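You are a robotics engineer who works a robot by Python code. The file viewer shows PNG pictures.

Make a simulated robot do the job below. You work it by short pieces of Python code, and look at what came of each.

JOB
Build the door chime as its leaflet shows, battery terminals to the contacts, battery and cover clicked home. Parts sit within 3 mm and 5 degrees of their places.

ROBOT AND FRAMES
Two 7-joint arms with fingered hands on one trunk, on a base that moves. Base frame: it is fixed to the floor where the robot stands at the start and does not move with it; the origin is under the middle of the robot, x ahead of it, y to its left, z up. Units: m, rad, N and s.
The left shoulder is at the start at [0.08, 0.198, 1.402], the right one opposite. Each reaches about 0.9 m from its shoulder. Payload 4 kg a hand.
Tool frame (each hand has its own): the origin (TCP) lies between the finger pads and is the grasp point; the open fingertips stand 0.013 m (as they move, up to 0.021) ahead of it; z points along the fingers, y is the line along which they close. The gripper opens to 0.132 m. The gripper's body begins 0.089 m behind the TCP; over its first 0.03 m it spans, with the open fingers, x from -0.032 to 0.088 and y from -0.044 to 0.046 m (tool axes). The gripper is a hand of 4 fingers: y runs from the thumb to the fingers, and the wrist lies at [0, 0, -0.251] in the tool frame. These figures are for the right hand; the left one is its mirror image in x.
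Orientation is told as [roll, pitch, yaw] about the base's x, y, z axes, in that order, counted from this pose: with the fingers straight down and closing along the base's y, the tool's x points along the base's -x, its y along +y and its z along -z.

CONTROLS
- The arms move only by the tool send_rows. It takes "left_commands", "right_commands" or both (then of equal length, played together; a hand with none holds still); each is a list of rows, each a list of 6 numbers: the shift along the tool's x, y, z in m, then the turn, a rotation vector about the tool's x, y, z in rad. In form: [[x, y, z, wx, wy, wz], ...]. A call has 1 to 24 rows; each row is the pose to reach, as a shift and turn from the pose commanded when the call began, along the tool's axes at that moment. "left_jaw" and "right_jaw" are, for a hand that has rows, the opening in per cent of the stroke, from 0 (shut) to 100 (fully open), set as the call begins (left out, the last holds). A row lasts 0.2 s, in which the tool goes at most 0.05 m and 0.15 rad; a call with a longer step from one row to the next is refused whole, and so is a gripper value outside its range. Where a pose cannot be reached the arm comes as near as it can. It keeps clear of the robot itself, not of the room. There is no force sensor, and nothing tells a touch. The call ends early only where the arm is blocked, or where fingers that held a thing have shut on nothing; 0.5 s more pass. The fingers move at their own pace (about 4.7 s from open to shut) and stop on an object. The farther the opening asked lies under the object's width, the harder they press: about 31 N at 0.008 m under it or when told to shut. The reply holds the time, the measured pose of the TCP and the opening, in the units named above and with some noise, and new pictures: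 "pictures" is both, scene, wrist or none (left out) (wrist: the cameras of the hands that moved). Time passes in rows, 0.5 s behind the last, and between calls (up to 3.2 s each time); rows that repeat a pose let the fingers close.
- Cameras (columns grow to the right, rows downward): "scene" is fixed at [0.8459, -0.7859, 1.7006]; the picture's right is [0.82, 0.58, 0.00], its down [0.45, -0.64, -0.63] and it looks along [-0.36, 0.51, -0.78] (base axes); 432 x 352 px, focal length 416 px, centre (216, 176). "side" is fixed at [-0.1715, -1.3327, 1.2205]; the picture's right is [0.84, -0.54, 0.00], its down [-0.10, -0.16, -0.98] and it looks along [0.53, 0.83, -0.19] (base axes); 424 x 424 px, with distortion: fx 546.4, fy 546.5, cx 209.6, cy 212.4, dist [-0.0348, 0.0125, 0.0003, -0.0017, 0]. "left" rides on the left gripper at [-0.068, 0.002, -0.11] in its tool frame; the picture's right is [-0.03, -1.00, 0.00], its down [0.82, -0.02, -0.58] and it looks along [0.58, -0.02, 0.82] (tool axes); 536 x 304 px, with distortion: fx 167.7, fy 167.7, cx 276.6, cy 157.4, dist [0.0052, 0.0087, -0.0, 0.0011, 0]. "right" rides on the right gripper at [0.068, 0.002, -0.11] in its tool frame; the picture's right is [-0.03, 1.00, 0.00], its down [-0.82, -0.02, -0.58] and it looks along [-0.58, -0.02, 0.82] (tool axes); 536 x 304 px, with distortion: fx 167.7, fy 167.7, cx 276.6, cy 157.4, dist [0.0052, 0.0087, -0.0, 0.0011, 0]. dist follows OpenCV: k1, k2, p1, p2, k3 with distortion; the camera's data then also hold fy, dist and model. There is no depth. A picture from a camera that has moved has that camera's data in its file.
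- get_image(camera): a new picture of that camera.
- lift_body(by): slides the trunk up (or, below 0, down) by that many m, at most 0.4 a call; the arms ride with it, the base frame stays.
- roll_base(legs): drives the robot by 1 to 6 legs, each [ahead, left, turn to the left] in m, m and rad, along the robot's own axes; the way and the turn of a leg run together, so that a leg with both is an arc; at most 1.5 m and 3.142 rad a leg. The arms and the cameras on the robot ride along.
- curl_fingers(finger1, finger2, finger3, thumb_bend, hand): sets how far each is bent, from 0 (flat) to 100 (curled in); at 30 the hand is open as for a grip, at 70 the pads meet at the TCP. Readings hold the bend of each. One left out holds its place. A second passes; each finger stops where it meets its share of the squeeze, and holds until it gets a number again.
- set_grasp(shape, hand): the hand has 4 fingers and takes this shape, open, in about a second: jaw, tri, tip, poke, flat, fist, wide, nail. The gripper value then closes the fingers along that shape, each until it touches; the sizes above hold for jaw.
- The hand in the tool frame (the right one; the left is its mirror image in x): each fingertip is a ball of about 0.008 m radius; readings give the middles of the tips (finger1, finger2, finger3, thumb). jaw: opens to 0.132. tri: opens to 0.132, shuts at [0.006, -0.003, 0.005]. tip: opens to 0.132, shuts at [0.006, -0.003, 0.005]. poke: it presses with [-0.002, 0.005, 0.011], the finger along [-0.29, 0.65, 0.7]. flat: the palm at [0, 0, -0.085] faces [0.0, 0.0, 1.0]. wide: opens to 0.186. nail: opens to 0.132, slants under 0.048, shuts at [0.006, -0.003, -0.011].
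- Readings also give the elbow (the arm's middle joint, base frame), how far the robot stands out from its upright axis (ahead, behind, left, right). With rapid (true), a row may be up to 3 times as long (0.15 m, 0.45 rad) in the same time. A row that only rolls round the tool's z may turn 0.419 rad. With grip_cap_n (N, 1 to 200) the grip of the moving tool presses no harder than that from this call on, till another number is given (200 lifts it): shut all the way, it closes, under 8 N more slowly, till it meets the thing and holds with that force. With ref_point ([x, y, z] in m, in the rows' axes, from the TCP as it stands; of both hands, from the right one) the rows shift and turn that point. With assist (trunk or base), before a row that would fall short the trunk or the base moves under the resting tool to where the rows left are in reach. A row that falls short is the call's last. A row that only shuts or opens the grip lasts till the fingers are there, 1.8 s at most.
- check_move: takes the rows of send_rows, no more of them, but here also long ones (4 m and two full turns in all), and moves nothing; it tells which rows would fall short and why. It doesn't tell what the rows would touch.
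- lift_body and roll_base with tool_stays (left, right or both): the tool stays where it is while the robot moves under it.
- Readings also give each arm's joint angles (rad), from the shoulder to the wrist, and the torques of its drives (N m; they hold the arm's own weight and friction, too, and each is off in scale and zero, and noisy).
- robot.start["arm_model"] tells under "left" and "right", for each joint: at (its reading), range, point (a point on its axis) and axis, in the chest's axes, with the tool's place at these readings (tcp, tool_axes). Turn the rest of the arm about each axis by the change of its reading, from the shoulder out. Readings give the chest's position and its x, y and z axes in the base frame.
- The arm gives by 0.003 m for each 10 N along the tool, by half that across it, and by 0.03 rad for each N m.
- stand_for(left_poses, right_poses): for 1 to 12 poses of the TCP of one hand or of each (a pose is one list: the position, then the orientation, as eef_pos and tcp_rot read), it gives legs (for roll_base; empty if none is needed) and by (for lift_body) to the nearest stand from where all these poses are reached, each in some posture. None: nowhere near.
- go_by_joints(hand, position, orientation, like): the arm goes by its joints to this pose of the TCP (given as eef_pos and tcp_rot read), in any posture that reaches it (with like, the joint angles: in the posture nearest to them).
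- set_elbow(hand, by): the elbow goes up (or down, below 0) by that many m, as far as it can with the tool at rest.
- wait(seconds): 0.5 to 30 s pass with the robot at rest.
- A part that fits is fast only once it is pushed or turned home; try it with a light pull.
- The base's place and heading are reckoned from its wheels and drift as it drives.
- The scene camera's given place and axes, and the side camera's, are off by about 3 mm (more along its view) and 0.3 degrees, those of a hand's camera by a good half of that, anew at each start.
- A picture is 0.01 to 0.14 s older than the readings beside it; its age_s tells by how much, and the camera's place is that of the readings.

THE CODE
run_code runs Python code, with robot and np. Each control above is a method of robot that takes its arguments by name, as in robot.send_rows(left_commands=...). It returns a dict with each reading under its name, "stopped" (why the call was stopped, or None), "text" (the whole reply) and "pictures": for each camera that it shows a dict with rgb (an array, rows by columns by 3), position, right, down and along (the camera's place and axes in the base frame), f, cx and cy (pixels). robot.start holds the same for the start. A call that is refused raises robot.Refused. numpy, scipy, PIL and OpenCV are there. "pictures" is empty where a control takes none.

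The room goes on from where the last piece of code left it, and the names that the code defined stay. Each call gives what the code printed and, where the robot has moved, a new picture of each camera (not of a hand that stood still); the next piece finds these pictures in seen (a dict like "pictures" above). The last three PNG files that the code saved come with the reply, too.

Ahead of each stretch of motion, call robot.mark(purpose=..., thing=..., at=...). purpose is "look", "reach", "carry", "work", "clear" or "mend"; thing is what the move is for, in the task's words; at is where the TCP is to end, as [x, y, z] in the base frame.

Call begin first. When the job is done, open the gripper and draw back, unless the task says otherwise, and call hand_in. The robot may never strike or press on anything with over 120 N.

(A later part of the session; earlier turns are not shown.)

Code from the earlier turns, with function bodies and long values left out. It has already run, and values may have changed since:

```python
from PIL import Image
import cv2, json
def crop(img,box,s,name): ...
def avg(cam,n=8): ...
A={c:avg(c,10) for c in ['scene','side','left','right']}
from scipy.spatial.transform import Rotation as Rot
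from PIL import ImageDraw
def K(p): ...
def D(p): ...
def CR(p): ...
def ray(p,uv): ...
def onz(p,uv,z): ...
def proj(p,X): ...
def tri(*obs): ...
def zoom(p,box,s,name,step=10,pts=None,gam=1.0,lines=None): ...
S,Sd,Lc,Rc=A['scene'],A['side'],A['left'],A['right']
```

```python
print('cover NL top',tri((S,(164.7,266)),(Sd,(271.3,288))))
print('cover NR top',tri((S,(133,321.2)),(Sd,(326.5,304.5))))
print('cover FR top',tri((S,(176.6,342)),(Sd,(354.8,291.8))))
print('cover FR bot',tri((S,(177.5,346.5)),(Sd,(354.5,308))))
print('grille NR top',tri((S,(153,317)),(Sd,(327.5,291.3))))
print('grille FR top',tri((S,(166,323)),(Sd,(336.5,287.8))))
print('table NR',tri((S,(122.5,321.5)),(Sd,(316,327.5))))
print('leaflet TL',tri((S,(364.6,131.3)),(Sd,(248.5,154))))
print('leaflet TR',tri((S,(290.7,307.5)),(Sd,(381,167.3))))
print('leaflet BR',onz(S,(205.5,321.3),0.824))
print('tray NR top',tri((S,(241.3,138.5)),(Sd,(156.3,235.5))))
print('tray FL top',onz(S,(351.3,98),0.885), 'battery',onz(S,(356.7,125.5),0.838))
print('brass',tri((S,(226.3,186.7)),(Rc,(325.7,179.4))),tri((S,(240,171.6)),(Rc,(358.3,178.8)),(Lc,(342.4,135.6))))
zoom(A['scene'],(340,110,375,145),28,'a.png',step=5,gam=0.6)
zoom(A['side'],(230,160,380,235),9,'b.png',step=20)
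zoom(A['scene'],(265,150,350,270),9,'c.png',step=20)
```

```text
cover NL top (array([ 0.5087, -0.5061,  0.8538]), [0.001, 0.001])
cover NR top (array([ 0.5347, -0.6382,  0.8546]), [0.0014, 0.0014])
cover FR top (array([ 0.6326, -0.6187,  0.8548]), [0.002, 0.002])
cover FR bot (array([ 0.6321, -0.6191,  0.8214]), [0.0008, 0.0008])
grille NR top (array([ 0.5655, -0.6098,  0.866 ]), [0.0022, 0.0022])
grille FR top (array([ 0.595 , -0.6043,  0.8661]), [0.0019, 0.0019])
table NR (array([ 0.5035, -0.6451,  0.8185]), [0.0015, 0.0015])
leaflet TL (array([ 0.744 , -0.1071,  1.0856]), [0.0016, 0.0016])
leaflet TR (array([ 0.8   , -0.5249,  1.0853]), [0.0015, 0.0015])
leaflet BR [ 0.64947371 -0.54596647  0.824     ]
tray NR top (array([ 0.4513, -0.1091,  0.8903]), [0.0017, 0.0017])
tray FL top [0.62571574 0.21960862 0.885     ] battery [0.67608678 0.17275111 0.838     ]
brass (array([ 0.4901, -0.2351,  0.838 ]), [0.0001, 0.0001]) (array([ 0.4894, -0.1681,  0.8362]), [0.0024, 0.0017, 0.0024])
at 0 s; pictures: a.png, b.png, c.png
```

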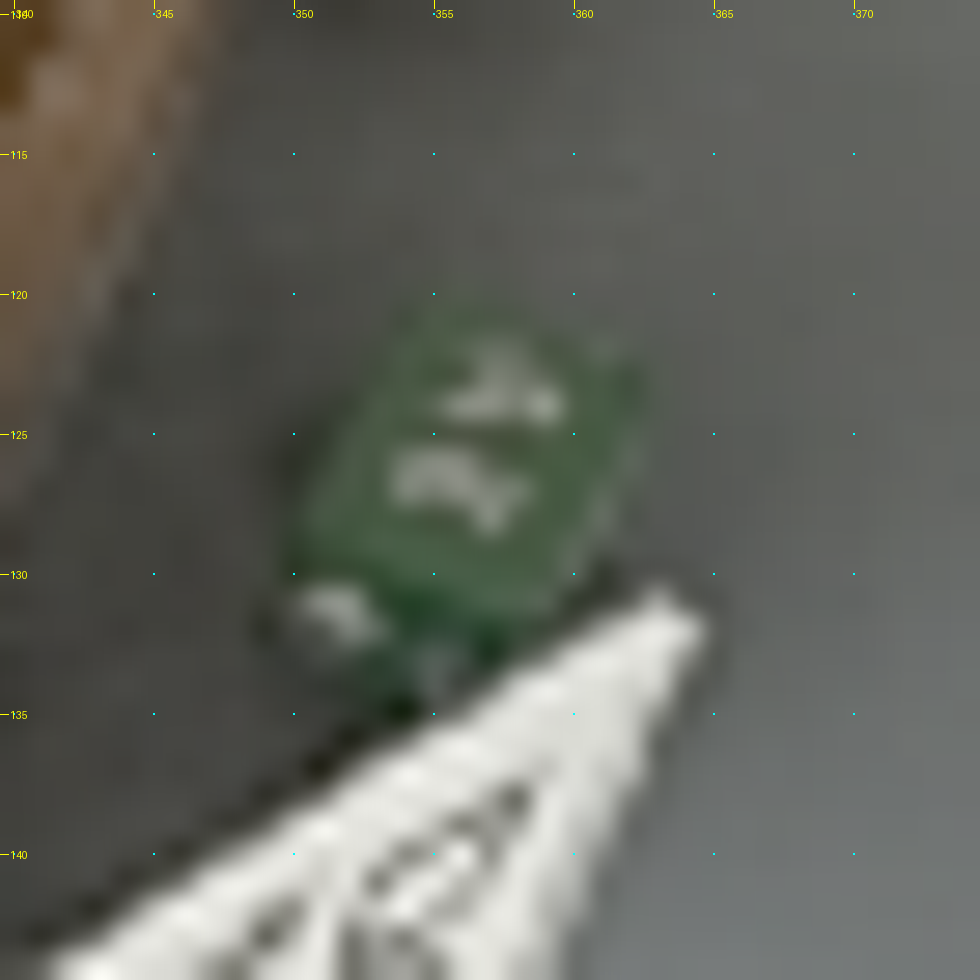

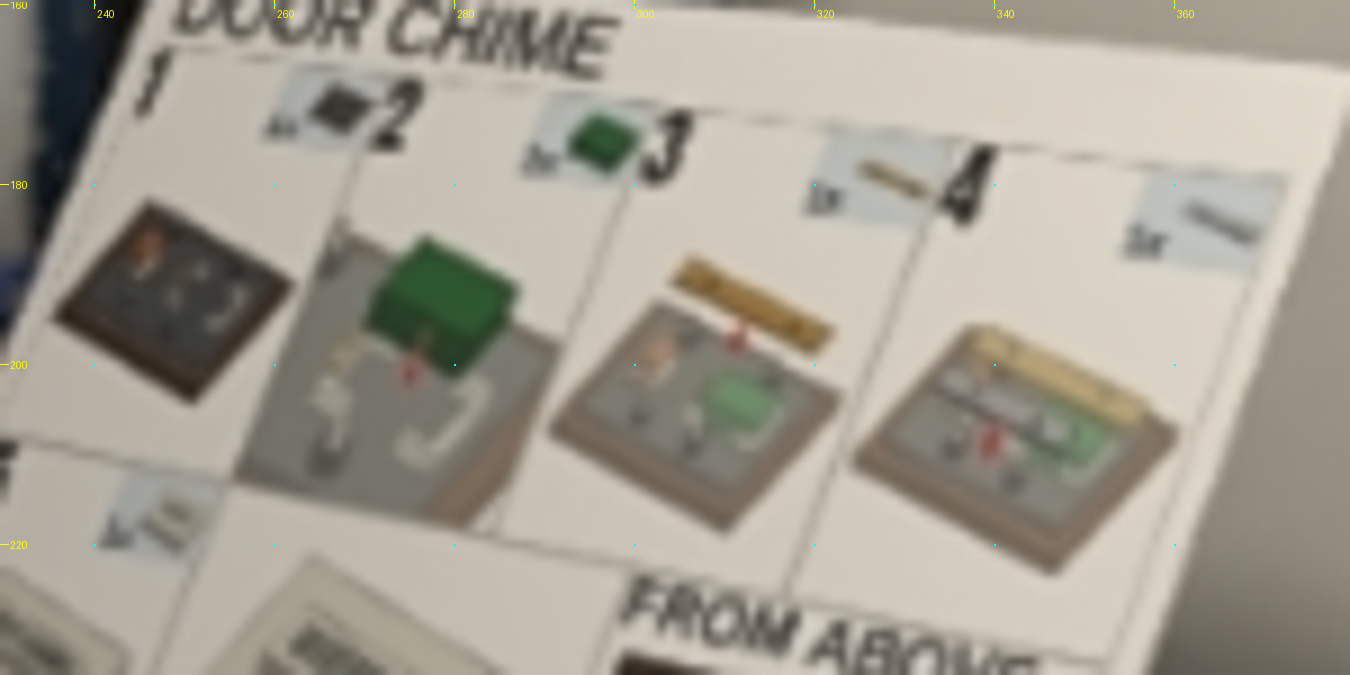

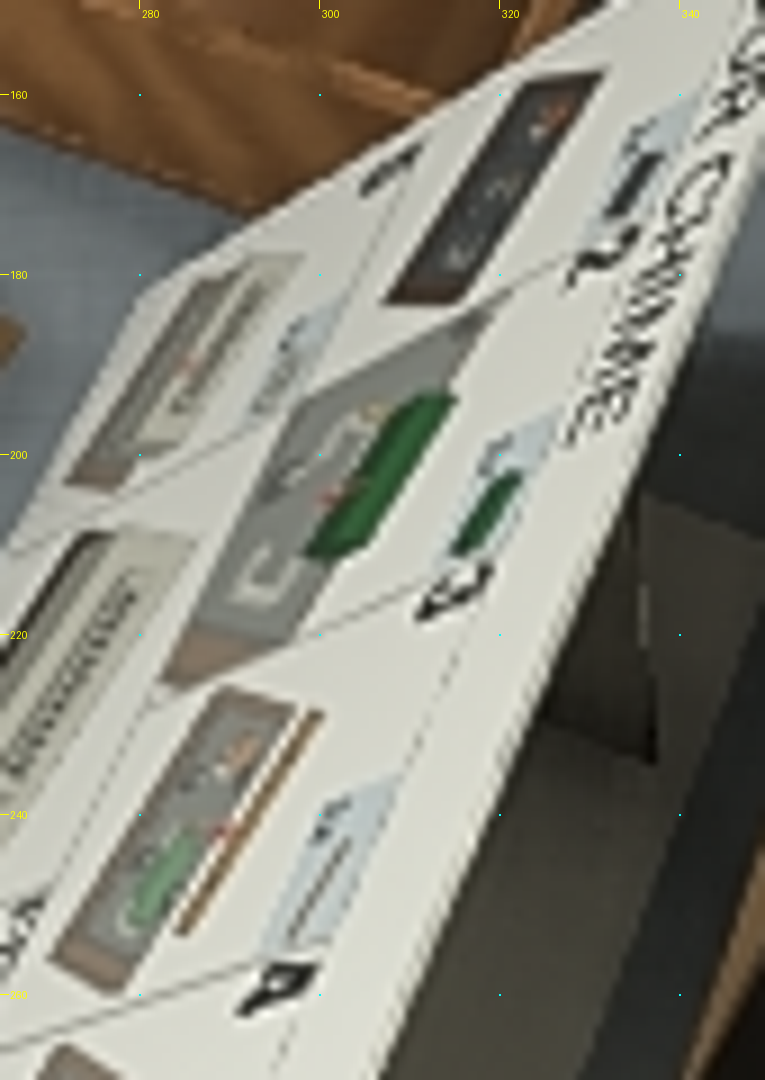

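```python
def ortho(p,c,yaw,z,half=(0.08,0.06),res=0.0002,name=None,gam=1.0,step=0.01,pts=None,lines=None):
    # picture: right = local -y (u), up = local +x ; labels in mm (local y along the top, local x along the left)
    ex=np.array([np.cos(yaw),np.sin(yaw)]);ey=np.array([-np.sin(yaw),np.cos(yaw)])
    W=int(2*half[0]/res);H=int(2*half[1]/res)
    ly=half[0]-(np.arange(W)+.5)*res; lx=half[1]-(np.arange(H)+.5)*res
    LY,LX=np.meshgrid(ly,lx)
    X=np.stack([c[0]+LX*ex[0]+LY*ey[0],c[1]+LX*ex[1]+LY*ey[1],np.full_like(LX,z)],-1).reshape(-1,3)
    uv=fproj(p,X).reshape(H,W,2).astype(np.float32)
    out=cv2.remap(np.asarray(p['rgb']).astype(np.float32),uv[...,0],uv[...,1],cv2.INTER_CUBIC)
    im=Image.fromarray((255*(np.clip(out,0,255)/255)**gam).astype(np.uint8)); d=ImageDraw.Draw(im)
    f=lambda x,y:((half[0]-y)/res,(half[1]-x)/res)
    for y in np.arange(-int(half[0]/step),int(half[0]/step)+1)*step:
        d.text((f(0,y)[0]-6,2),'%d'%round(y*1000),fill='yellow')
        for x in np.arange(-int(half[1]/step),int(half[1]/step)+1)*step:
            u,v=f(x,y); d.rectangle([u-.5,v-.5,u+.5,v+.5],fill='cyan')
    for x in np.arange(-int(half[1]/step),int(half[1]/step)+1)*step: d.text((2,f(x,0)[1]-5),'%d'%round(x*1000),fill='yellow')
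    if pts is not None:
        for x,y in pts:
            u,v=f(x,y); d.line([(u-5,v),(u+5,v)],fill='red'); d.line([(u,v-5),(u,v+5)],fill='red')
    if lines is not None:
        for L in lines: d.line([f(x,y) for x,y in L],fill='magenta')
    if name: im.save(name)
    return im
def fproj(p,X):
    c=(np.atleast_2d(X)-np.array(p['position']))@CR(p).T; x=c[:,0]/c[:,2];y=c[:,1]/c[:,2]
    k1,k2,p1,p2,k3=D(p); r=x*x+y*y; g=1+k1*r+k2*r*r+k3*r**3
    return np.stack([p['f']*(x*g+2*p1*x*y+p2*(r+2*x*x))+p['cx'],p.get('fy',p['f'])*(y*g+p1*(r+2*y*y)+2*p2*x*y)+p['cy']],-1)
C0=np.array([0.5500,-0.3912]); yaw0=np.radians(8.3)
ortho(S,C0,yaw0,0.849,name='a.png',res=0.00016)
ortho(Rc,C0,yaw0,0.849,name='b.png',res=0.00016)
ortho(S,[0.66,0.15],0,0.838,half=(0.12,0.08),res=0.00025,name='c.png',gam=0.6,step=0.02)
print('tray far wall',onz(S,(351.3,98),0.89),onz(S,(324,158),0.89), onz(Lc,(0,13),0.89),onz(Lc,(130,0),0.89),onz(Lc,(309,171),0.89),onz(Lc,(307,0),0.89))
print('base front',onz(S,(165,236),0.22),onz(S,(205,178),0.24))
AM=robot.start['arm_model']
def FK(h,q):
    m=AM[h]; Rm=np.eye(3); t=np.zeros(3); pts=[]
    for i in range(7):
        a=np.array(m['axis'][i]);a=a/np.linalg.norm(a);p=np.array(m['point'][i]); pts.append(Rm@p+t)
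        Ri=Rot.from_rotvec(a*(q[i]-m['at'][i])).as_matrix()
        t=Rm@(p-Ri@p)+t; Rm=Rm@Ri
    return Rm@np.array(m['tcp'])+t, Rm@np.array(m['tool_axes']).T, np.array(pts)
R0=np.diag([-1.,1,-1])
def RT(rpy): return Rot.from_euler('xyz',rpy).as_matrix()@R0
def RPY(Rm): return Rot.from_matrix(Rm@R0).as_euler('xyz')
print(robot.stand_for(left_poses=[[0.676,0.173,0.84,0,0,1.57]])['text'])
print(robot.stand_for(left_poses=[[0.553,-0.415,0.86,0,0,-1.42],[0.49,-0.2,0.84,0,0,-1.57],[0.585,-0.385,0.86,0,0,-1.42]])['text'])
print(robot.stand_for(right_poses=[[0.676,0.173,0.84,0,0,1.57],[0.553,-0.415,0.86,0,0,-1.42],[0.49,-0.2,0.84,0,0,-1.57],[0.57,-0.56,0.86,0,0,-1.42]])['text'])
```

```text
tray far wall [0.62706557 0.2134444  0.89      ] [ 0.66540617 -0.04578051  0.89      ] [0.62636578 0.19750855 0.89      ] [0.64408821 0.08228122 0.89      ] [ 0.45086125 -0.10545881  0.89      ] [ 0.64985442 -0.07553593  0.89      ]
base front [ 0.17310631 -0.19409516  0.22      ] [0.13783577 0.13193156 0.24      ]
legs: [[0.15, 0.0, 0.0]]
by: -0.1
legs: [[0.225, -0.225, 0.0]]
by: -0.1
legs: [[0.3, 0.0, 0.0], [0.0, 0.0, 0.524]]
by: 0.0
at 0 s; pictures: scene, side, a.png, b.png, c.png
```

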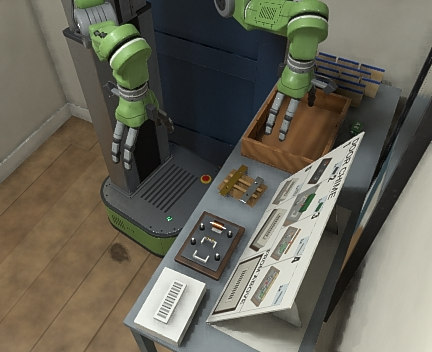

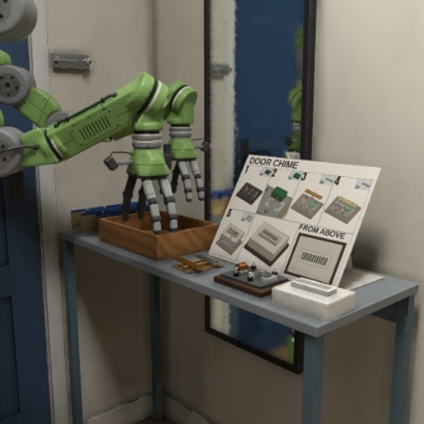

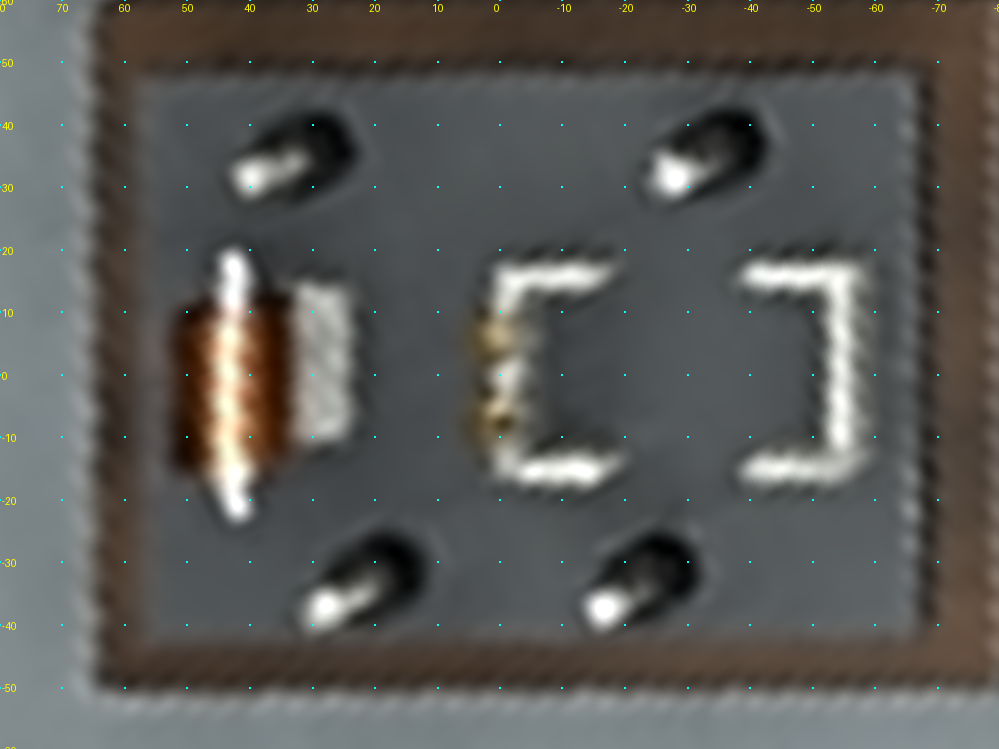

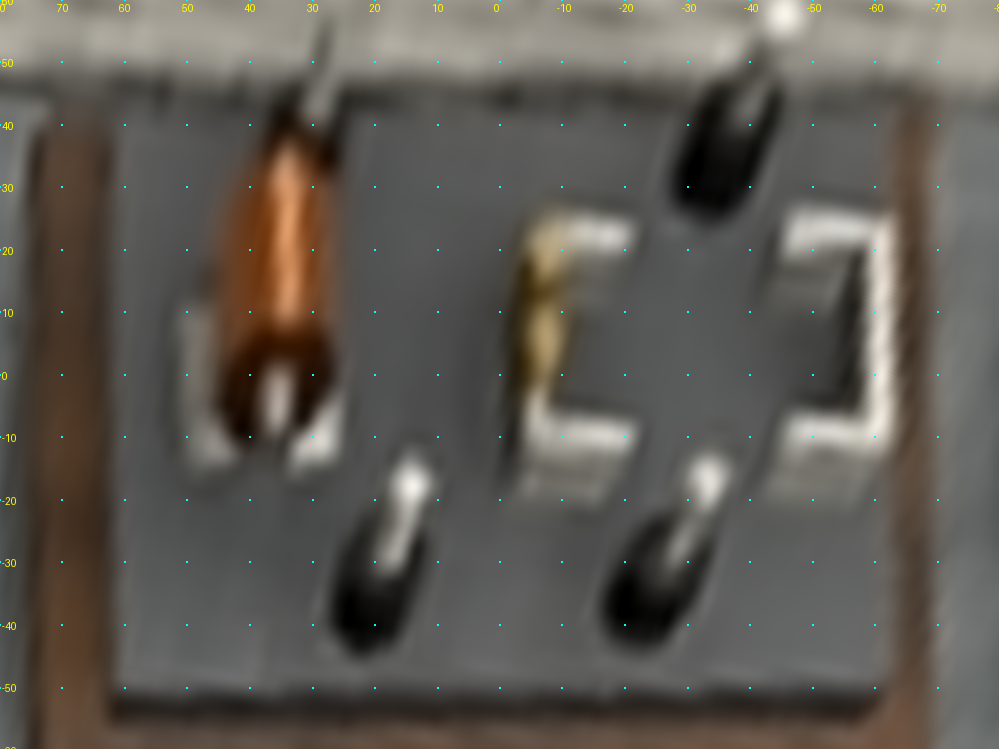

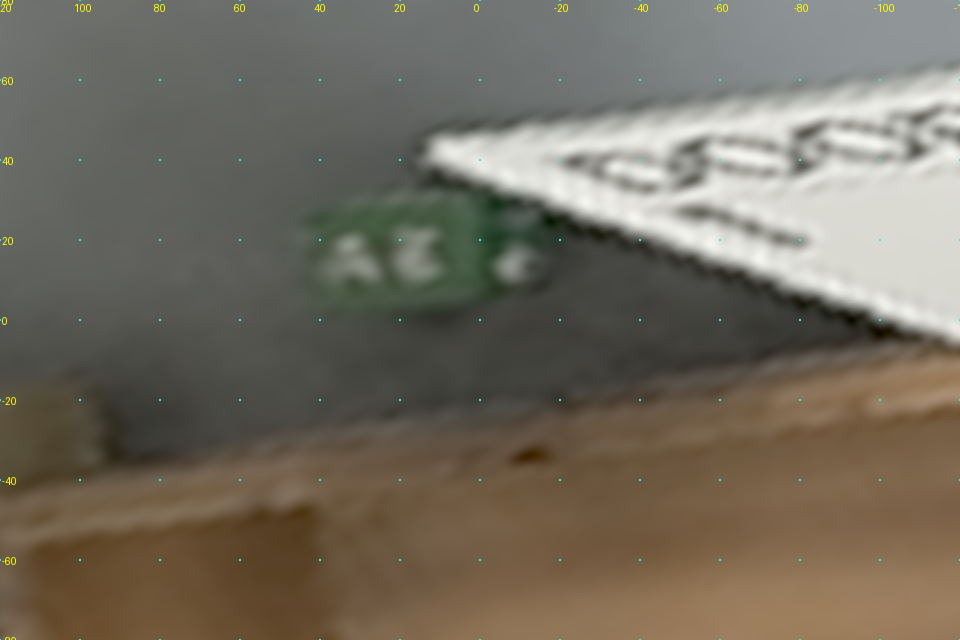

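```python
from scipy.optimize import least_squares
def IK(h,pos,Rm,chest,q0,w=0.003):
    rg=np.array(AM[h]['range']); mid=rg.mean(1); hw=(rg[:,1]-rg[:,0])/2
    def f(q):
        p,Rr,_=FK(h,q)
        return np.r_[(p+chest-pos),0.3*Rot.from_matrix(Rr@Rm.T).as_rotvec(),w*((q-mid)/hw)**3]
    s=least_squares(f,np.clip(q0,rg[:,0]+1e-3,rg[:,1]-1e-3),bounds=(rg[:,0],rg[:,1]))
    return s.x,np.linalg.norm(s.fun[:6])
def sim(h,way,chest,q):
    q=np.array(q); prev=np.array(way[0],float)
    for wp in way:
        wp=np.array(wp,float); worst=0
        for s in np.linspace(0,1,8)[1:]:
            x=prev+(wp-prev)*s; q,e=IK(h,x[:3],RT([0,0,np.radians(x[3])]),chest,q); worst=max(worst,e)
        prev=wp; print(wp,q.round(2),round(worst,4),'elbow',(FK(h,q)[2][3]+chest).round(2))
for b in [(0.16,-0.28),(0.14,-0.22)]:
    ch=np.array([b[0],b[1],1.403]); print(b)
    sim('left',[[.555,-.05,.985,0],[.676,.172,.95,94],[.676,.172,.84,94],[.676,.172,.95,94],[.52,-.1,.97,180],[.553,-.417,.93,278],[.553,-.417,.86,278],[.49,-.2,.9,270],[.49,-.2,.84,270],[.585,-.385,.87,278]],ch,AM['left']['at'])
    sim('right',[[.32+b[0],-.33+b[1],.985,0],[.57,-.56,.93,-79],[.57,-.56,.87,-79],[.55,-.39,.93,-82],[.55,-.39,.88,-82],[.57,-.56,.93,101],[.55,-.39,.88,98]],ch,AM['right']['at'])
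```

```text
(0.16, -0.28)
[ 0.555 -0.05   0.985  0.   ] [ 0.1  -0.7   1.33  1.3   2.14  2.52 -2.67] 0.0001 elbow [ 0.26 -0.08  1.16]
[ 0.676  0.172  0.95  94.   ] [ 0.52  0.24  0.73  0.79  2.36  2.21 -1.24] 0.0001 elbow [0.41 0.02 1.18]
[ 0.676  0.172  0.84  94.   ] [ 0.52  0.46  0.16  0.91  2.55  1.86 -1.05] 0.0 elbow [0.41 0.02 1.14]
[ 0.676  0.172  0.95  94.   ] [ 0.52  0.24  0.73  0.79  2.36  2.21 -1.24] 0.0 elbow [0.41 0.02 1.18]
[ 5.2e-01 -1.0e-01  9.7e-01  1.8e+02] [-0.07 -0.73  1.14  1.56  2.1   2.57  0.59] 0.0 elbow [ 0.22 -0.08  1.14]
[  0.553  -0.417   0.93  278.   ] [-0.81  0.5  -0.2   1.66  2.07  2.61  3.  ] 0.0118 elbow [ 0.35 -0.2   1.11]
[  0.553  -0.417   0.86  278.   ] [-0.77  0.47 -0.21  1.57  2.2   2.47  3.  ] 0.0579 elbow [ 0.35 -0.19  1.1 ]
[ 4.9e-01 -2.0e-01  9.0e-01  2.7e+02] [-0.44 -0.34  0.35  1.92  2.15  2.51  2.59] 0.0378 elbow [ 0.22 -0.07  1.08]
[ 4.9e-01 -2.0e-01  8.4e-01  2.7e+02] [-0.44 -0.25  0.13  1.89  2.37  2.2   2.81] 0.0 elbow [ 0.21 -0.07  1.07]
[  0.585  -0.385   0.87  278.   ] [-0.68  0.48 -0.21  1.56  2.26  2.39  3.  ] 0.0376 elbow [ 0.36 -0.18  1.1 ]
[ 0.48  -0.61   0.985  0.   ] [ 0.5  -0.78  1.2   1.57  2.05  2.64 -0.03] 0.0 elbow [ 0.22 -0.47  1.15]
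[  0.57  -0.56   0.93 -79.  ] [ 0.25 -0.46  0.99  1.34  2.24  2.38  1.81] 0.0 elbow [ 0.28 -0.49  1.13]
[  0.57  -0.56   0.87 -79.  ] [ 0.25 -0.2   0.42  1.59  2.31  2.28  1.87] 0.0 elbow [ 0.27 -0.49  1.08]
[  0.55  -0.39   0.93 -82.  ] [-0.27 -0.45  0.84  1.53  2.17  2.48  2.3 ] 0.0 elbow [ 0.26 -0.47  1.11]
[  0.55  -0.39   0.88 -82.  ] [-0.27 -0.19  0.29  1.77  2.24  2.39  2.37] 0.0 elbow [ 0.26 -0.47  1.08]
[  0.57  -0.56   0.93 101.  ] [ 0.25 -0.49  1.04  1.3   2.26  2.35 -1.32] 0.0 elbow [ 0.28 -0.49  1.13]
[ 0.55 -0.39  0.88 98.  ] [-0.27 -0.37  0.63  1.54  2.32  2.28 -0.7 ] 0.0 elbow [ 0.26 -0.47  1.09]
(0.14, -0.22)
[ 0.555 -0.05   0.985  0.   ] [-0.09 -0.61  1.31  1.23  2.14  2.51 -2.48] 0.0001 elbow [ 0.26 -0.02  1.16]
[ 0.676  0.172  0.95  94.   ] [ 0.4   0.19  0.79  0.79  2.35  2.22 -1.12] 0.0 elbow [0.39 0.05 1.18]
[ 0.676  0.172  0.84  94.   ] [ 0.4   0.42  0.17  0.96  2.53  1.89 -0.94] 0.0 elbow [0.4  0.05 1.13]
[ 0.676  0.172  0.95  94.   ] [ 0.4   0.19  0.79  0.79  2.35  2.22 -1.12] 0.0 elbow [0.39 0.05 1.18]
[ 5.2e-01 -1.0e-01  9.7e-01  1.8e+02] [-0.25 -0.64  1.18  1.41  2.12  2.54  0.81] 0.0 elbow [ 0.23 -0.03  1.14]
[  0.553  -0.417   0.93  278.   ] [-0.85  0.66 -0.21  1.47  2.08  2.61  3.  ] 0.0438 elbow [ 0.36 -0.18  1.14]
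[  0.553  -0.417   0.86  278.   ] [-0.8   0.61 -0.21  1.42  2.22  2.45  3.  ] 0.0887 elbow [ 0.35 -0.16  1.13]
[ 4.9e-01 -2.0e-01  9.0e-01  2.7e+02] [-0.58 -0.14  0.24  1.84  2.13  2.53  2.71] 0.0657 elbow [ 0.24 -0.04  1.07]
[ 4.9e-01 -2.0e-01  8.4e-01  2.7e+02] [-0.58 -0.1   0.1   1.76  2.36  2.2   2.94] 0.0001 elbow [ 0.23 -0.03  1.07]
[  0.585  -0.385   0.87  278.   ] [-0.72  0.62 -0.21  1.39  2.28  2.38  3.  ] 0.0687 elbow [ 0.37 -0.15  1.13]
[ 0.46  -0.55   0.985  0.   ] [ 0.5  -0.78  1.2   1.57  2.05  2.64 -0.03] 0.0 elbow [ 0.2  -0.41  1.15]
[  0.57  -0.56   0.93 -79.  ] [ 0.39 -0.34  1.01  1.16  2.29  2.32  1.71] 0.0 elbow [ 0.29 -0.45  1.14]
[  0.57  -0.56   0.87 -79.  ] [ 0.39 -0.1   0.45  1.43  2.34  2.24  1.76] 0.0 elbow [ 0.29 -0.44  1.09]
[  0.55  -0.39   0.93 -82.  ] [-0.08 -0.45  0.91  1.44  2.21  2.44  2.15] 0.0 elbow [ 0.25 -0.41  1.12]
[  0.55  -0.39   0.88 -82.  ] [-0.08 -0.2   0.38  1.68  2.26  2.36  2.2 ] 0.0 elbow [ 0.25 -0.41  1.08]
[  0.57  -0.56   0.93 101.  ] [ 0.39 -0.36  1.06  1.12  2.3   2.3  -1.42] 0.0 elbow [ 0.29 -0.45  1.14]
[ 0.55 -0.39  0.88 98.  ] [-0.08 -0.35  0.65  1.49  2.33  2.26 -0.88] 0.0 elbow [ 0.25 -0.41  1.1 ]
at 0 s; pictures: none, as the robot has not moved
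```

```python
def brief(r,hs=('left','right')):
    print('t',r['clock'],'stopped',r['stopped'],'base',r['robot x, y, heading'],'chest',r['chest position'])
    for h in hs:
        print(h,r[h+'_eef_pos'],np.degrees(r[h+'_tcp_rot']).round(2),'w',r[h+'_gripper_width'],'bend',r[h+'_bend'])
        print('  q',r[h+'_joint angles'],'tq',r[h+'_joint torques']); print('  tips',r[h+'_fingertips'])
robot.mark(purpose='reach',thing='battery',at=[0.676,0.172,0.84])
r=robot.roll_base(legs=[[0.15,-0.27,0]],tool_stays='left')
print(r['text'])
```

```text
clock: 6.8
left_eef_pos: [0.5532, -0.0536, 0.9866]
left_tcp_rot: [-0.001, 0.002, 0.003]
left_gripper_width: 0.1319
left_shape: jaw
left_bend: [30.0, 30.0, 30.0, 30.0]
left_fingertips: [[-0.0182, 0.0741, 0.0051], [0.0176, 0.0741, 0.0049], [0.0178, -0.074, 0.0053], [-0.018, -0.0739, 0.0049]]
left_joint angles: [0.066, -0.494, 1.031, 1.517, 1.868, 2.838, -2.911]
left_joint torques: [1.75, 5.75, 9.67, 4.95, -0.29, 0.29, 0.26]
left_elbow: [0.2656, -0.0707, 1.1299]
right_eef_pos: [0.4688, -0.6039, 0.9872]
right_tcp_rot: [0.001, 0.002, 0.001]
right_gripper_width: 0.132
right_shape: jaw
right_bend: [30.0, 30.0, 30.0, 30.0]
right_fingertips: [[0.0182, 0.0745, 0.0055], [-0.0181, 0.0739, 0.0054], [-0.0183, -0.074, 0.0056], [0.018, -0.0742, 0.0052]]
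right_joint angles: [0.511, -0.714, 1.082, 1.674, 1.906, 2.798, -0.176]
right_joint torques: [-0.21, 3.61, 9.51, 5.53, -0.07, -0.07, 0.08]
right_elbow: [0.2152, -0.4622, 1.1316]
trunk travel left (down, up): [-0.812, 0.028]
robot x, y, heading: [0.1497, -0.2735, 0.007]
stands out: [0.499, 0.275, 0.303, 0.413]
chest position: [0.1519, -0.2731, 1.4024]
chest axes: [[1.0, 0.0023, -0.0012], [-0.0023, 1.0, -0.0001], [0.0012, 0.0001, 1.0]]
at 7 s; pictures: scene, right, side
```

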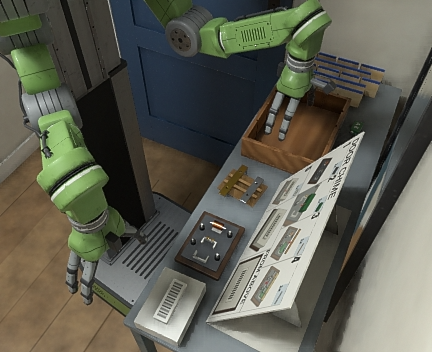

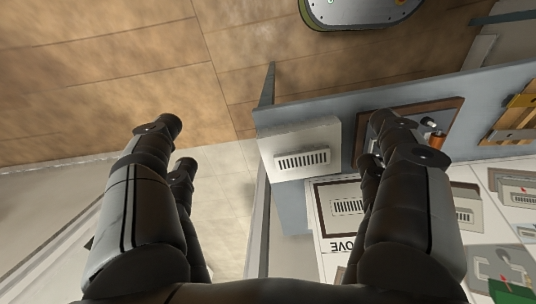

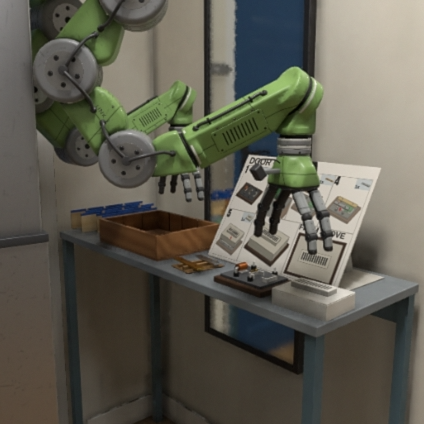

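```python
LAST=r
def pose_of(r,h): return np.array(r[h+'_eef_pos'],float),RT(r[h+'_tcp_rot'])
# camera in the tool frame, from the start readings
CAMT={}
for h in ('left','right'):
    p0,Rm=pose_of(robot.start,h); pc=robot.start['pictures'][h]
    CAMT[h]=(Rm.T@(pc['position']-p0), CR(pc)@Rm); print(h,CAMT[h][0].round(4),CAMT[h][1].round(4))
def avg(cam,n=8):
    ps=[robot.get_image(camera=cam)['pictures'][cam] for i in range(n)]
    p=dict(ps[-1])
    for k in ('rgb','position','right','down','along'): p[k]=np.mean([np.asarray(q[k],float) for q in ps],0)
    p['pstd']=np.std([q['position'] for q in ps],0)
    if cam in CAMT:
        Rm=CR(p).T@CAMT[cam][1]; p['R']=Rm; p['tcp']=p['position']-Rm@CAMT[cam][0]
    return p
print(robot.get_image(camera='left').keys())
B={c:avg(c,10) for c in ['scene','side','left','right']}
for h in ('left','right'): print(B[h]['tcp'].round(4),np.degrees(RPY(B[h]['R'])).round(2),B[h]['pstd'])
CMD={h:(B[h]['tcp'].copy(),B[h]['R'].copy()) for h in ('left','right')}
def plan(h,way,v=0.035,w=0.145,n=None,hold=0,blend=True):
    # way: list of (pos,[roll,pitch,yaw] deg, unwrapped from the present yaw); smooth path, eased ends
    from scipy.interpolate import PchipInterpolator
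    p0,Rm=CMD[h]; e0=RPY(Rm); 
    e0[2]+=2*np.pi*np.round((YAW[h]-e0[2])/(2*np.pi))
    X=np.array([np.r_[p0,e0]]+[np.r_[p,np.radians(e)] for p,e in way])
    d=np.maximum(np.linalg.norm(np.diff(X[:,:3],axis=0),axis=1)/v,np.linalg.norm(np.diff(X[:,3:],axis=0),axis=1)/w)+1e-6
    s=np.r_[0,np.cumsum(d)]
    F=PchipInterpolator(s,X) if (blend and len(X)>2) else (lambda t:np.stack([np.interp(t,s,X[:,k]) for k in range(6)],-1))
    tt=np.linspace(0,s[-1],400); Y=F(tt)
    dd=np.maximum(np.linalg.norm(np.diff(Y[:,:3],axis=0),axis=1)/v,np.linalg.norm(np.diff(Y[:,3:],axis=0),axis=1)/w)+1e-9
    ss=np.r_[0,np.cumsum(dd)]
    if n is None: n=int(np.ceil(ss[-1]+1)) if ss[-1]>0.6 else 1
    st=np.ones(n)
    if n>2: st[0]=st[-1]=0.5
    Z=F(np.interp(np.cumsum(st)/st.sum()*ss[-1],ss,tt))
    rows=[np.r_[Rm.T@(z[:3]-p0),Rot.from_matrix(Rm.T@RT(z[3:])).as_rotvec()].tolist() for z in Z]
    return rows+[rows[-1]]*hold,Z
YAW={'left':0.,'right':0.}
def move(h,way,jaw=None,v=0.035,w=0.145,n=None,hold=0,quiet=False,**kw):
    global LAST
    rows,Z=plan(h,way,v,w,n,hold)
    a={h+'_commands':rows}
    if jaw is not None: a[h+'_jaw']=jaw/0.132*100
    r=robot.send_rows(**a,**kw); LAST=r
    if r['stopped']: CMD[h]=pose_of(r,h); print('STOPPED',r['text'])
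    else: CMD[h]=(Z[-1][:3].copy(),RT(Z[-1][3:]))
    YAW[h]=Z[-1][5]
    if not quiet: print(len(rows),'rows; cmd',Z[-1][:3].round(4)); brief(r,(h,))
    return r
rows,Z=plan('left',[([0.665,0.15,0.975],[0,0,175])])
print(len(rows),robot.check_move(left_commands=rows)['text'])
im=Image.fromarray(B['right']['rgb'].astype(np.uint8)).crop((436,150,536,304)).resize((700,1078),Image.BICUBIC).rotate(180); im.save('a.png')
zoom(B['left'],(315,50,536,150),7,'b.png')
zoom(B['right'],(240,100,360,200),9,'c.png')
```

```text
left [-0.0669  0.0007 -0.1106] [[-0.0258 -0.9997  0.0016]
 [ 0.8161 -0.022  -0.5775]
 [ 0.5773 -0.0136  0.8164]]
right [ 0.0705 -0.0008 -0.1095] [[-2.410e-02  9.997e-01 -4.000e-04]
 [-8.160e-01 -1.990e-02 -5.777e-01]
 [-5.776e-01 -1.360e-02  8.162e-01]]
dict_keys(['stopped', 'text', 'taken', 'pictures'])
[ 0.5536 -0.0526  0.9854] [-0.12  0.15  0.19] [0. 0. 0.]
[ 0.4702 -0.6012  0.9848] [-0.01  0.04  0.03] [0.00000000e+00 1.11022302e-16 0.00000000e+00]
23 every row is in reach
left fingertips at the last pose, as now bent (base frame): [[0.639, 0.077, 0.972], [0.675, 0.074, 0.972], [0.688, 0.221, 0.973], [0.652, 0.224, 0.973]]
at 7 s; pictures: scene, side, a.png, b.png, c.png
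```

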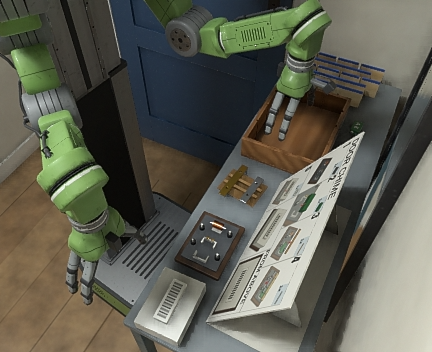

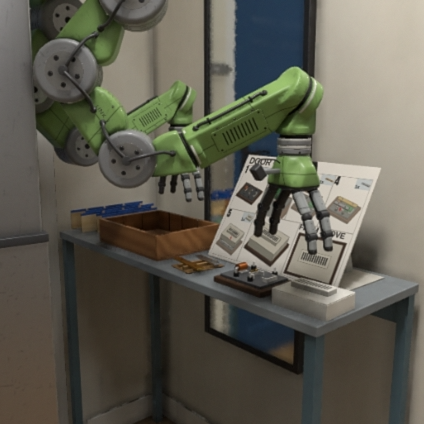

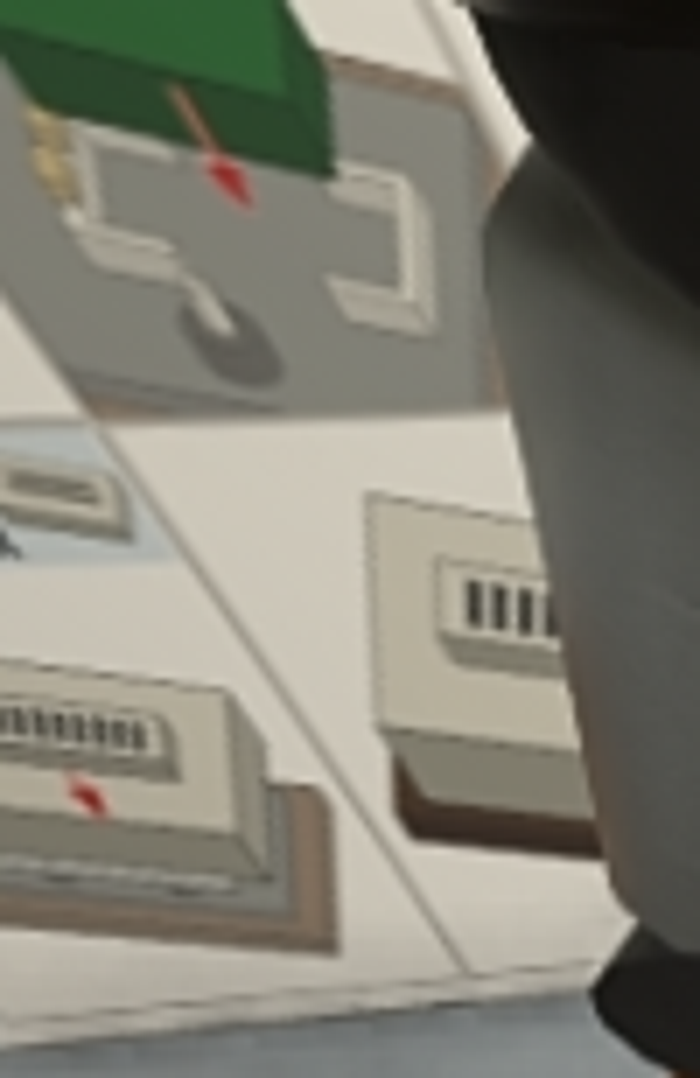

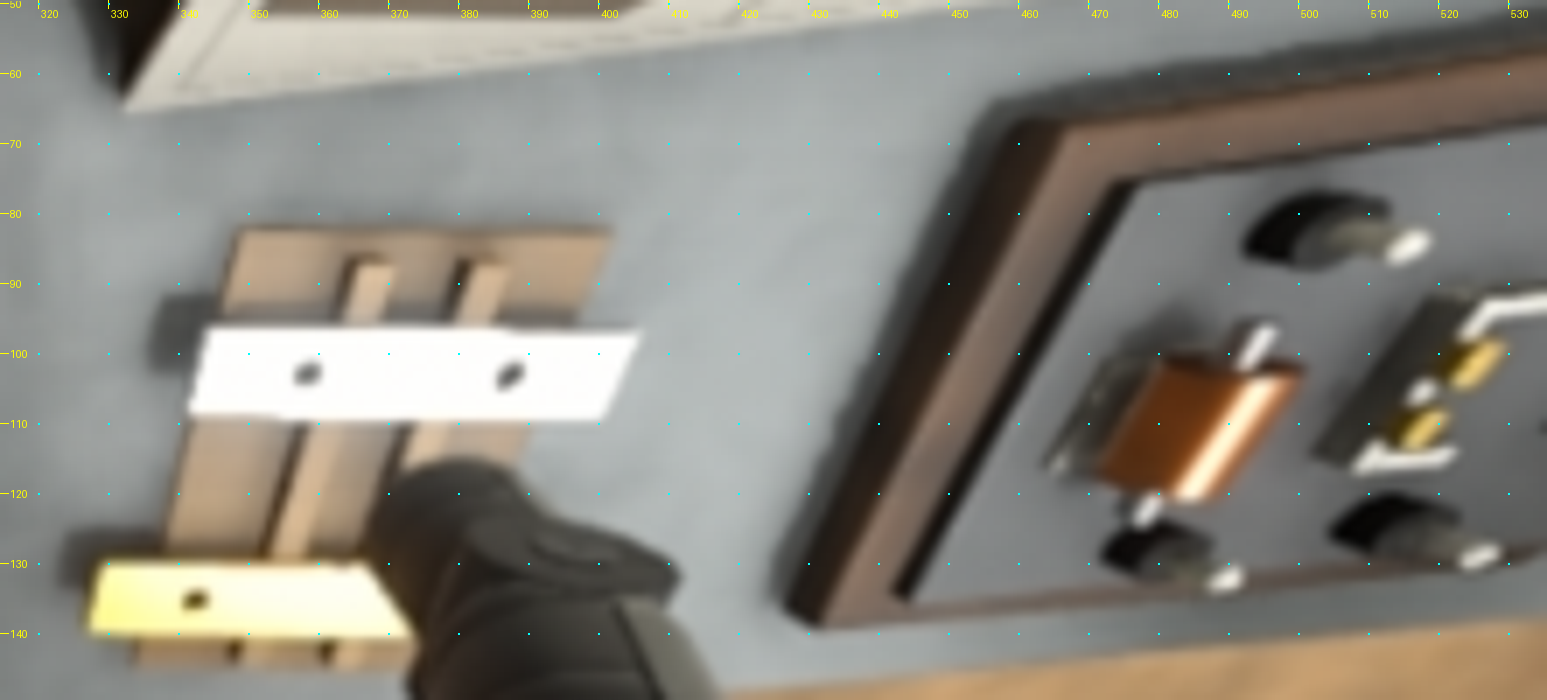

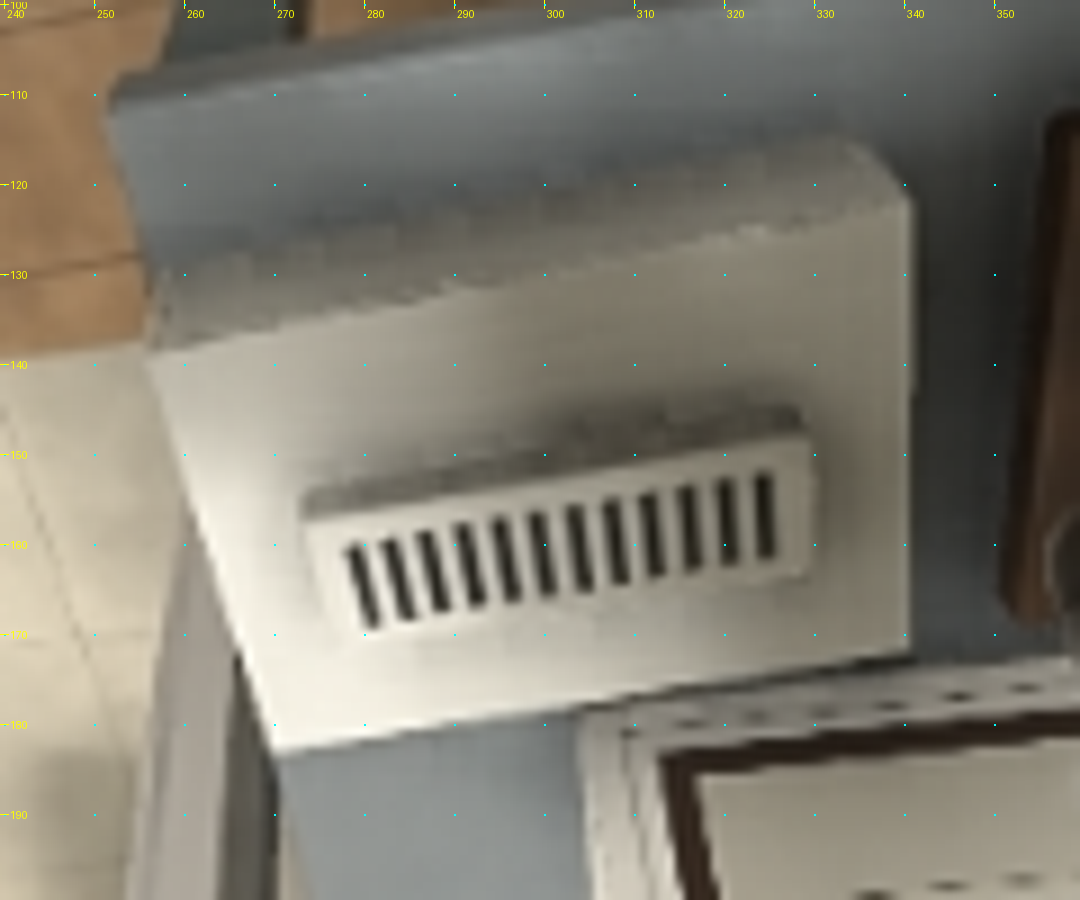

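```python
Mc=np.array([[-0.0255,-0.9997,0.0],[0.816,-0.021,-0.5776],[0.5775,-0.015,0.8163]]);u,s_,vt=np.linalg.svd(Mc);Mc=u@vt
CAMT['left']=(np.array([-0.068,0.002,-0.11]),Mc)
Mr=Mc*np.array([-1,1,1]); Mr[0]*=-1
CAMT['right']=(np.array([0.068,0.002,-0.11]),Mr)
for h in ('left','right'):
    B[h]=avg(h,10); CMD[h]=(B[h]['tcp'].copy(),B[h]['R'].copy()); print(B[h]['tcp'].round(4),np.degrees(RPY(B[h]['R'])).round(2))
def look(h,n=10):
    p=avg(h,n); print('cam-tcp',p['tcp'].round(4),np.degrees(RPY(p['R'])).round(2)); return p
robot.mark(purpose='reach',thing='battery',at=[0.676,0.172,0.84])
r=move('left',[([0.665,0.15,0.97],[0,0,182])],jaw=0.040)
L1=look('left')
zoom(L1,(176,80,376,250),6,'a.png',gam=0.7)
```

```text
[ 0.5525 -0.0537  0.9861] [-0.02  0.14  0.2 ]
[ 0.4677 -0.6038  0.9844] [0.01 0.04 0.12]
23 rows; cmd [0.665 0.15  0.97 ]
t 11.8 stopped None base [0.1497, -0.2734, 0.007] chest [0.1516, -0.2732, 1.4052]
left [0.6659, 0.1502, 0.9697] [ 1.7000e-01  0.0000e+00 -1.7808e+02] w 0.0389 bend [58.0, 58.0, 58.0, 58.0]
  q [0.476, 0.506, 0.019, 1.459, 2.058, 2.627, 0.038] tq [1.88, 13.59, 9.95, 5.24, -0.27, 0.15, 0.22]
  tips [[-0.0181, 0.0272, 0.005], [0.0175, 0.0276, 0.0048], [0.0178, -0.0279, 0.0055], [-0.0176, -0.0277, 0.005]]
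cam-tcp [0.666  0.1505 0.969 ] [ 8.0000e-02  4.0000e-02 -1.7814e+02]
at 12 s; pictures: scene, left, side, a.png
```

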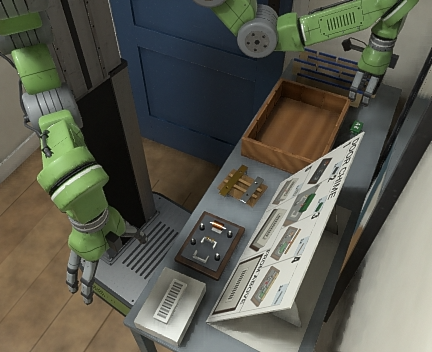

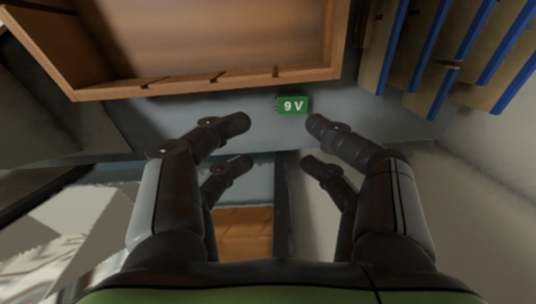

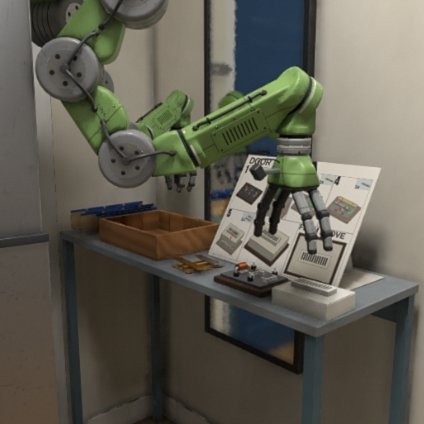

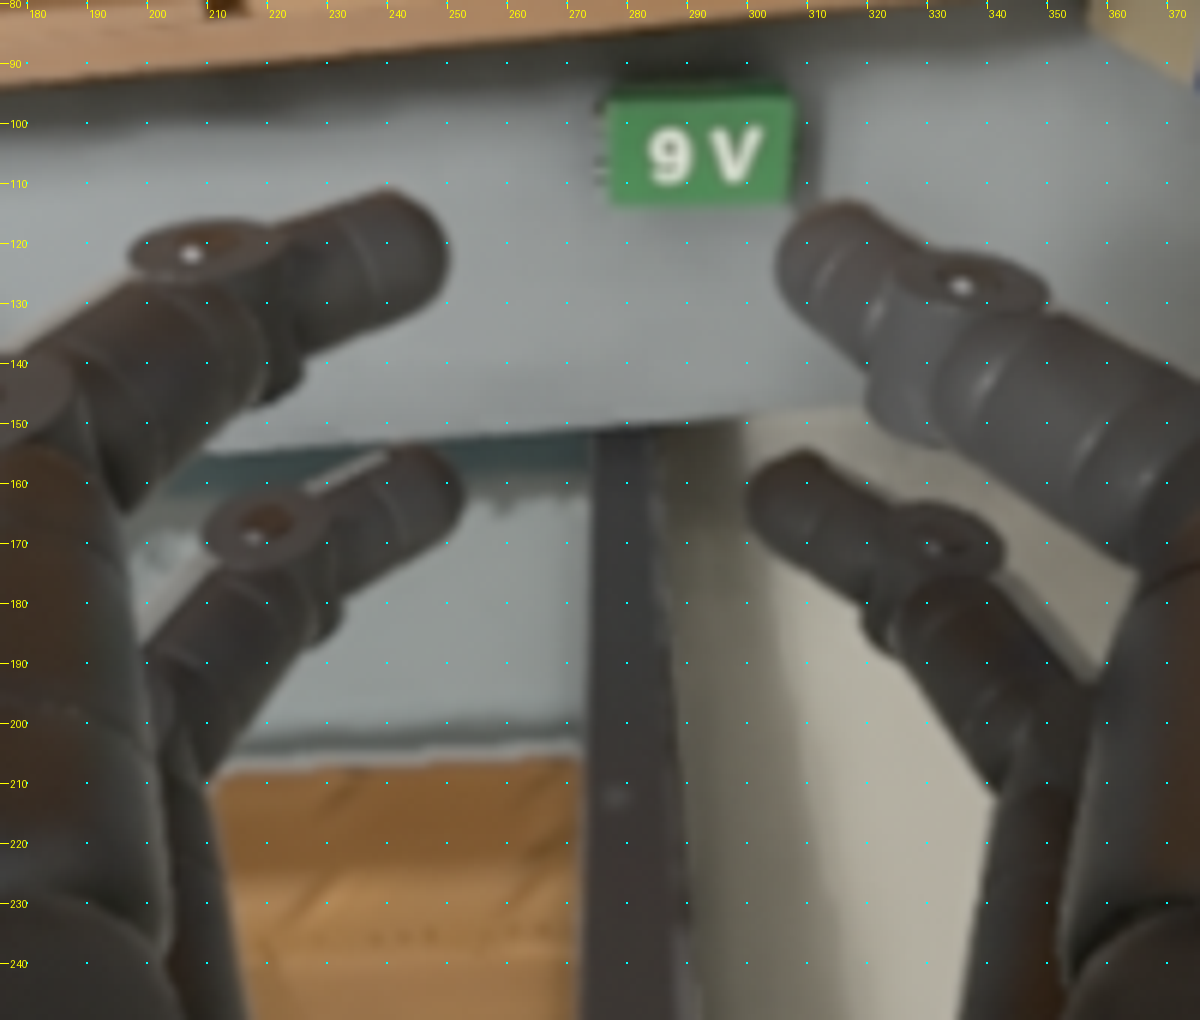

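```python
def toolcam(p,h):
    q=dict(p); q['position']=CAMT[h][0]; q['right'],q['down'],q['along']=CAMT[h][1]; return q
def plane(p,o,eu,ev,ur,vr,res,name=None,gam=1.,step=0.01,pts=None):
    us=np.arange(ur[0],ur[1],res)+res/2; vs=np.arange(vr[0],vr[1],res)+res/2; U,V=np.meshgrid(us,vs)
    X=np.array(o)+U[...,None]*np.array(eu)+V[...,None]*np.array(ev)
    uv=fproj(p,X.reshape(-1,3)).reshape(*U.shape,2).astype(np.float32)
    out=cv2.remap(np.asarray(p['rgb']).astype(np.float32),uv[...,0],uv[...,1],cv2.INTER_CUBIC)
    im=Image.fromarray((255*(np.clip(out,0,255)/255)**gam).astype(np.uint8)); d=ImageDraw.Draw(im)
    f=lambda u,v:((u-ur[0])/res,(v-vr[0])/res)
    for u in np.arange(np.ceil(ur[0]/step),ur[1]/step)*step:
        d.text((f(u,0)[0]-6,2),'%d'%round(u*1000),fill='yellow')
        for v in np.arange(np.ceil(vr[0]/step),vr[1]/step)*step:
            x,y=f(u,v); d.rectangle([x-.5,y-.5,x+.5,y+.5],fill='cyan'); d.text((2,y-5),'%d'%round(v*1000),fill='yellow')
    for u,v in (pts or []):
        x,y=f(u,v); d.line([(x-5,y),(x+5,y)],fill='red'); d.line([(x,y-5),(x,y+5)],fill='red')
    if name: im.save(name)
    return im
T1=toolcam(L1,'left')
plane(T1,[-0.018,0,0],[0,1,0],[0,0,1],(-0.09,0.09),(-0.09,0.03),0.00017,'a.png',gam=0.7,pts=[(0.0272,0.005),(-0.0277,0.005)])
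ortho(L1,[0.676,0.172],0,0.838,half=(0.06,0.06),res=0.00015,name='b.png',gam=0.7)
print('wall',onz(L1,(180,93.7),0.89),onz(L1,(300,84.3),0.89),onz(L1,(341,80),0.89))
print(tri((L1,(341,80)),(S,(351.3,98))))
zoom(avg('scene',4),(330,40,400,140),10,'c.png',gam=0.7)
```

```text
wall [0.65324961 0.04413248 0.89      ] [0.63603419 0.17301581 0.89      ] [0.62955026 0.21483424 0.89      ]
(array([0.6282, 0.2139, 0.8905]), [0.0014, 0.0014])
at 12 s; pictures: a.png, b.png, c.png
```

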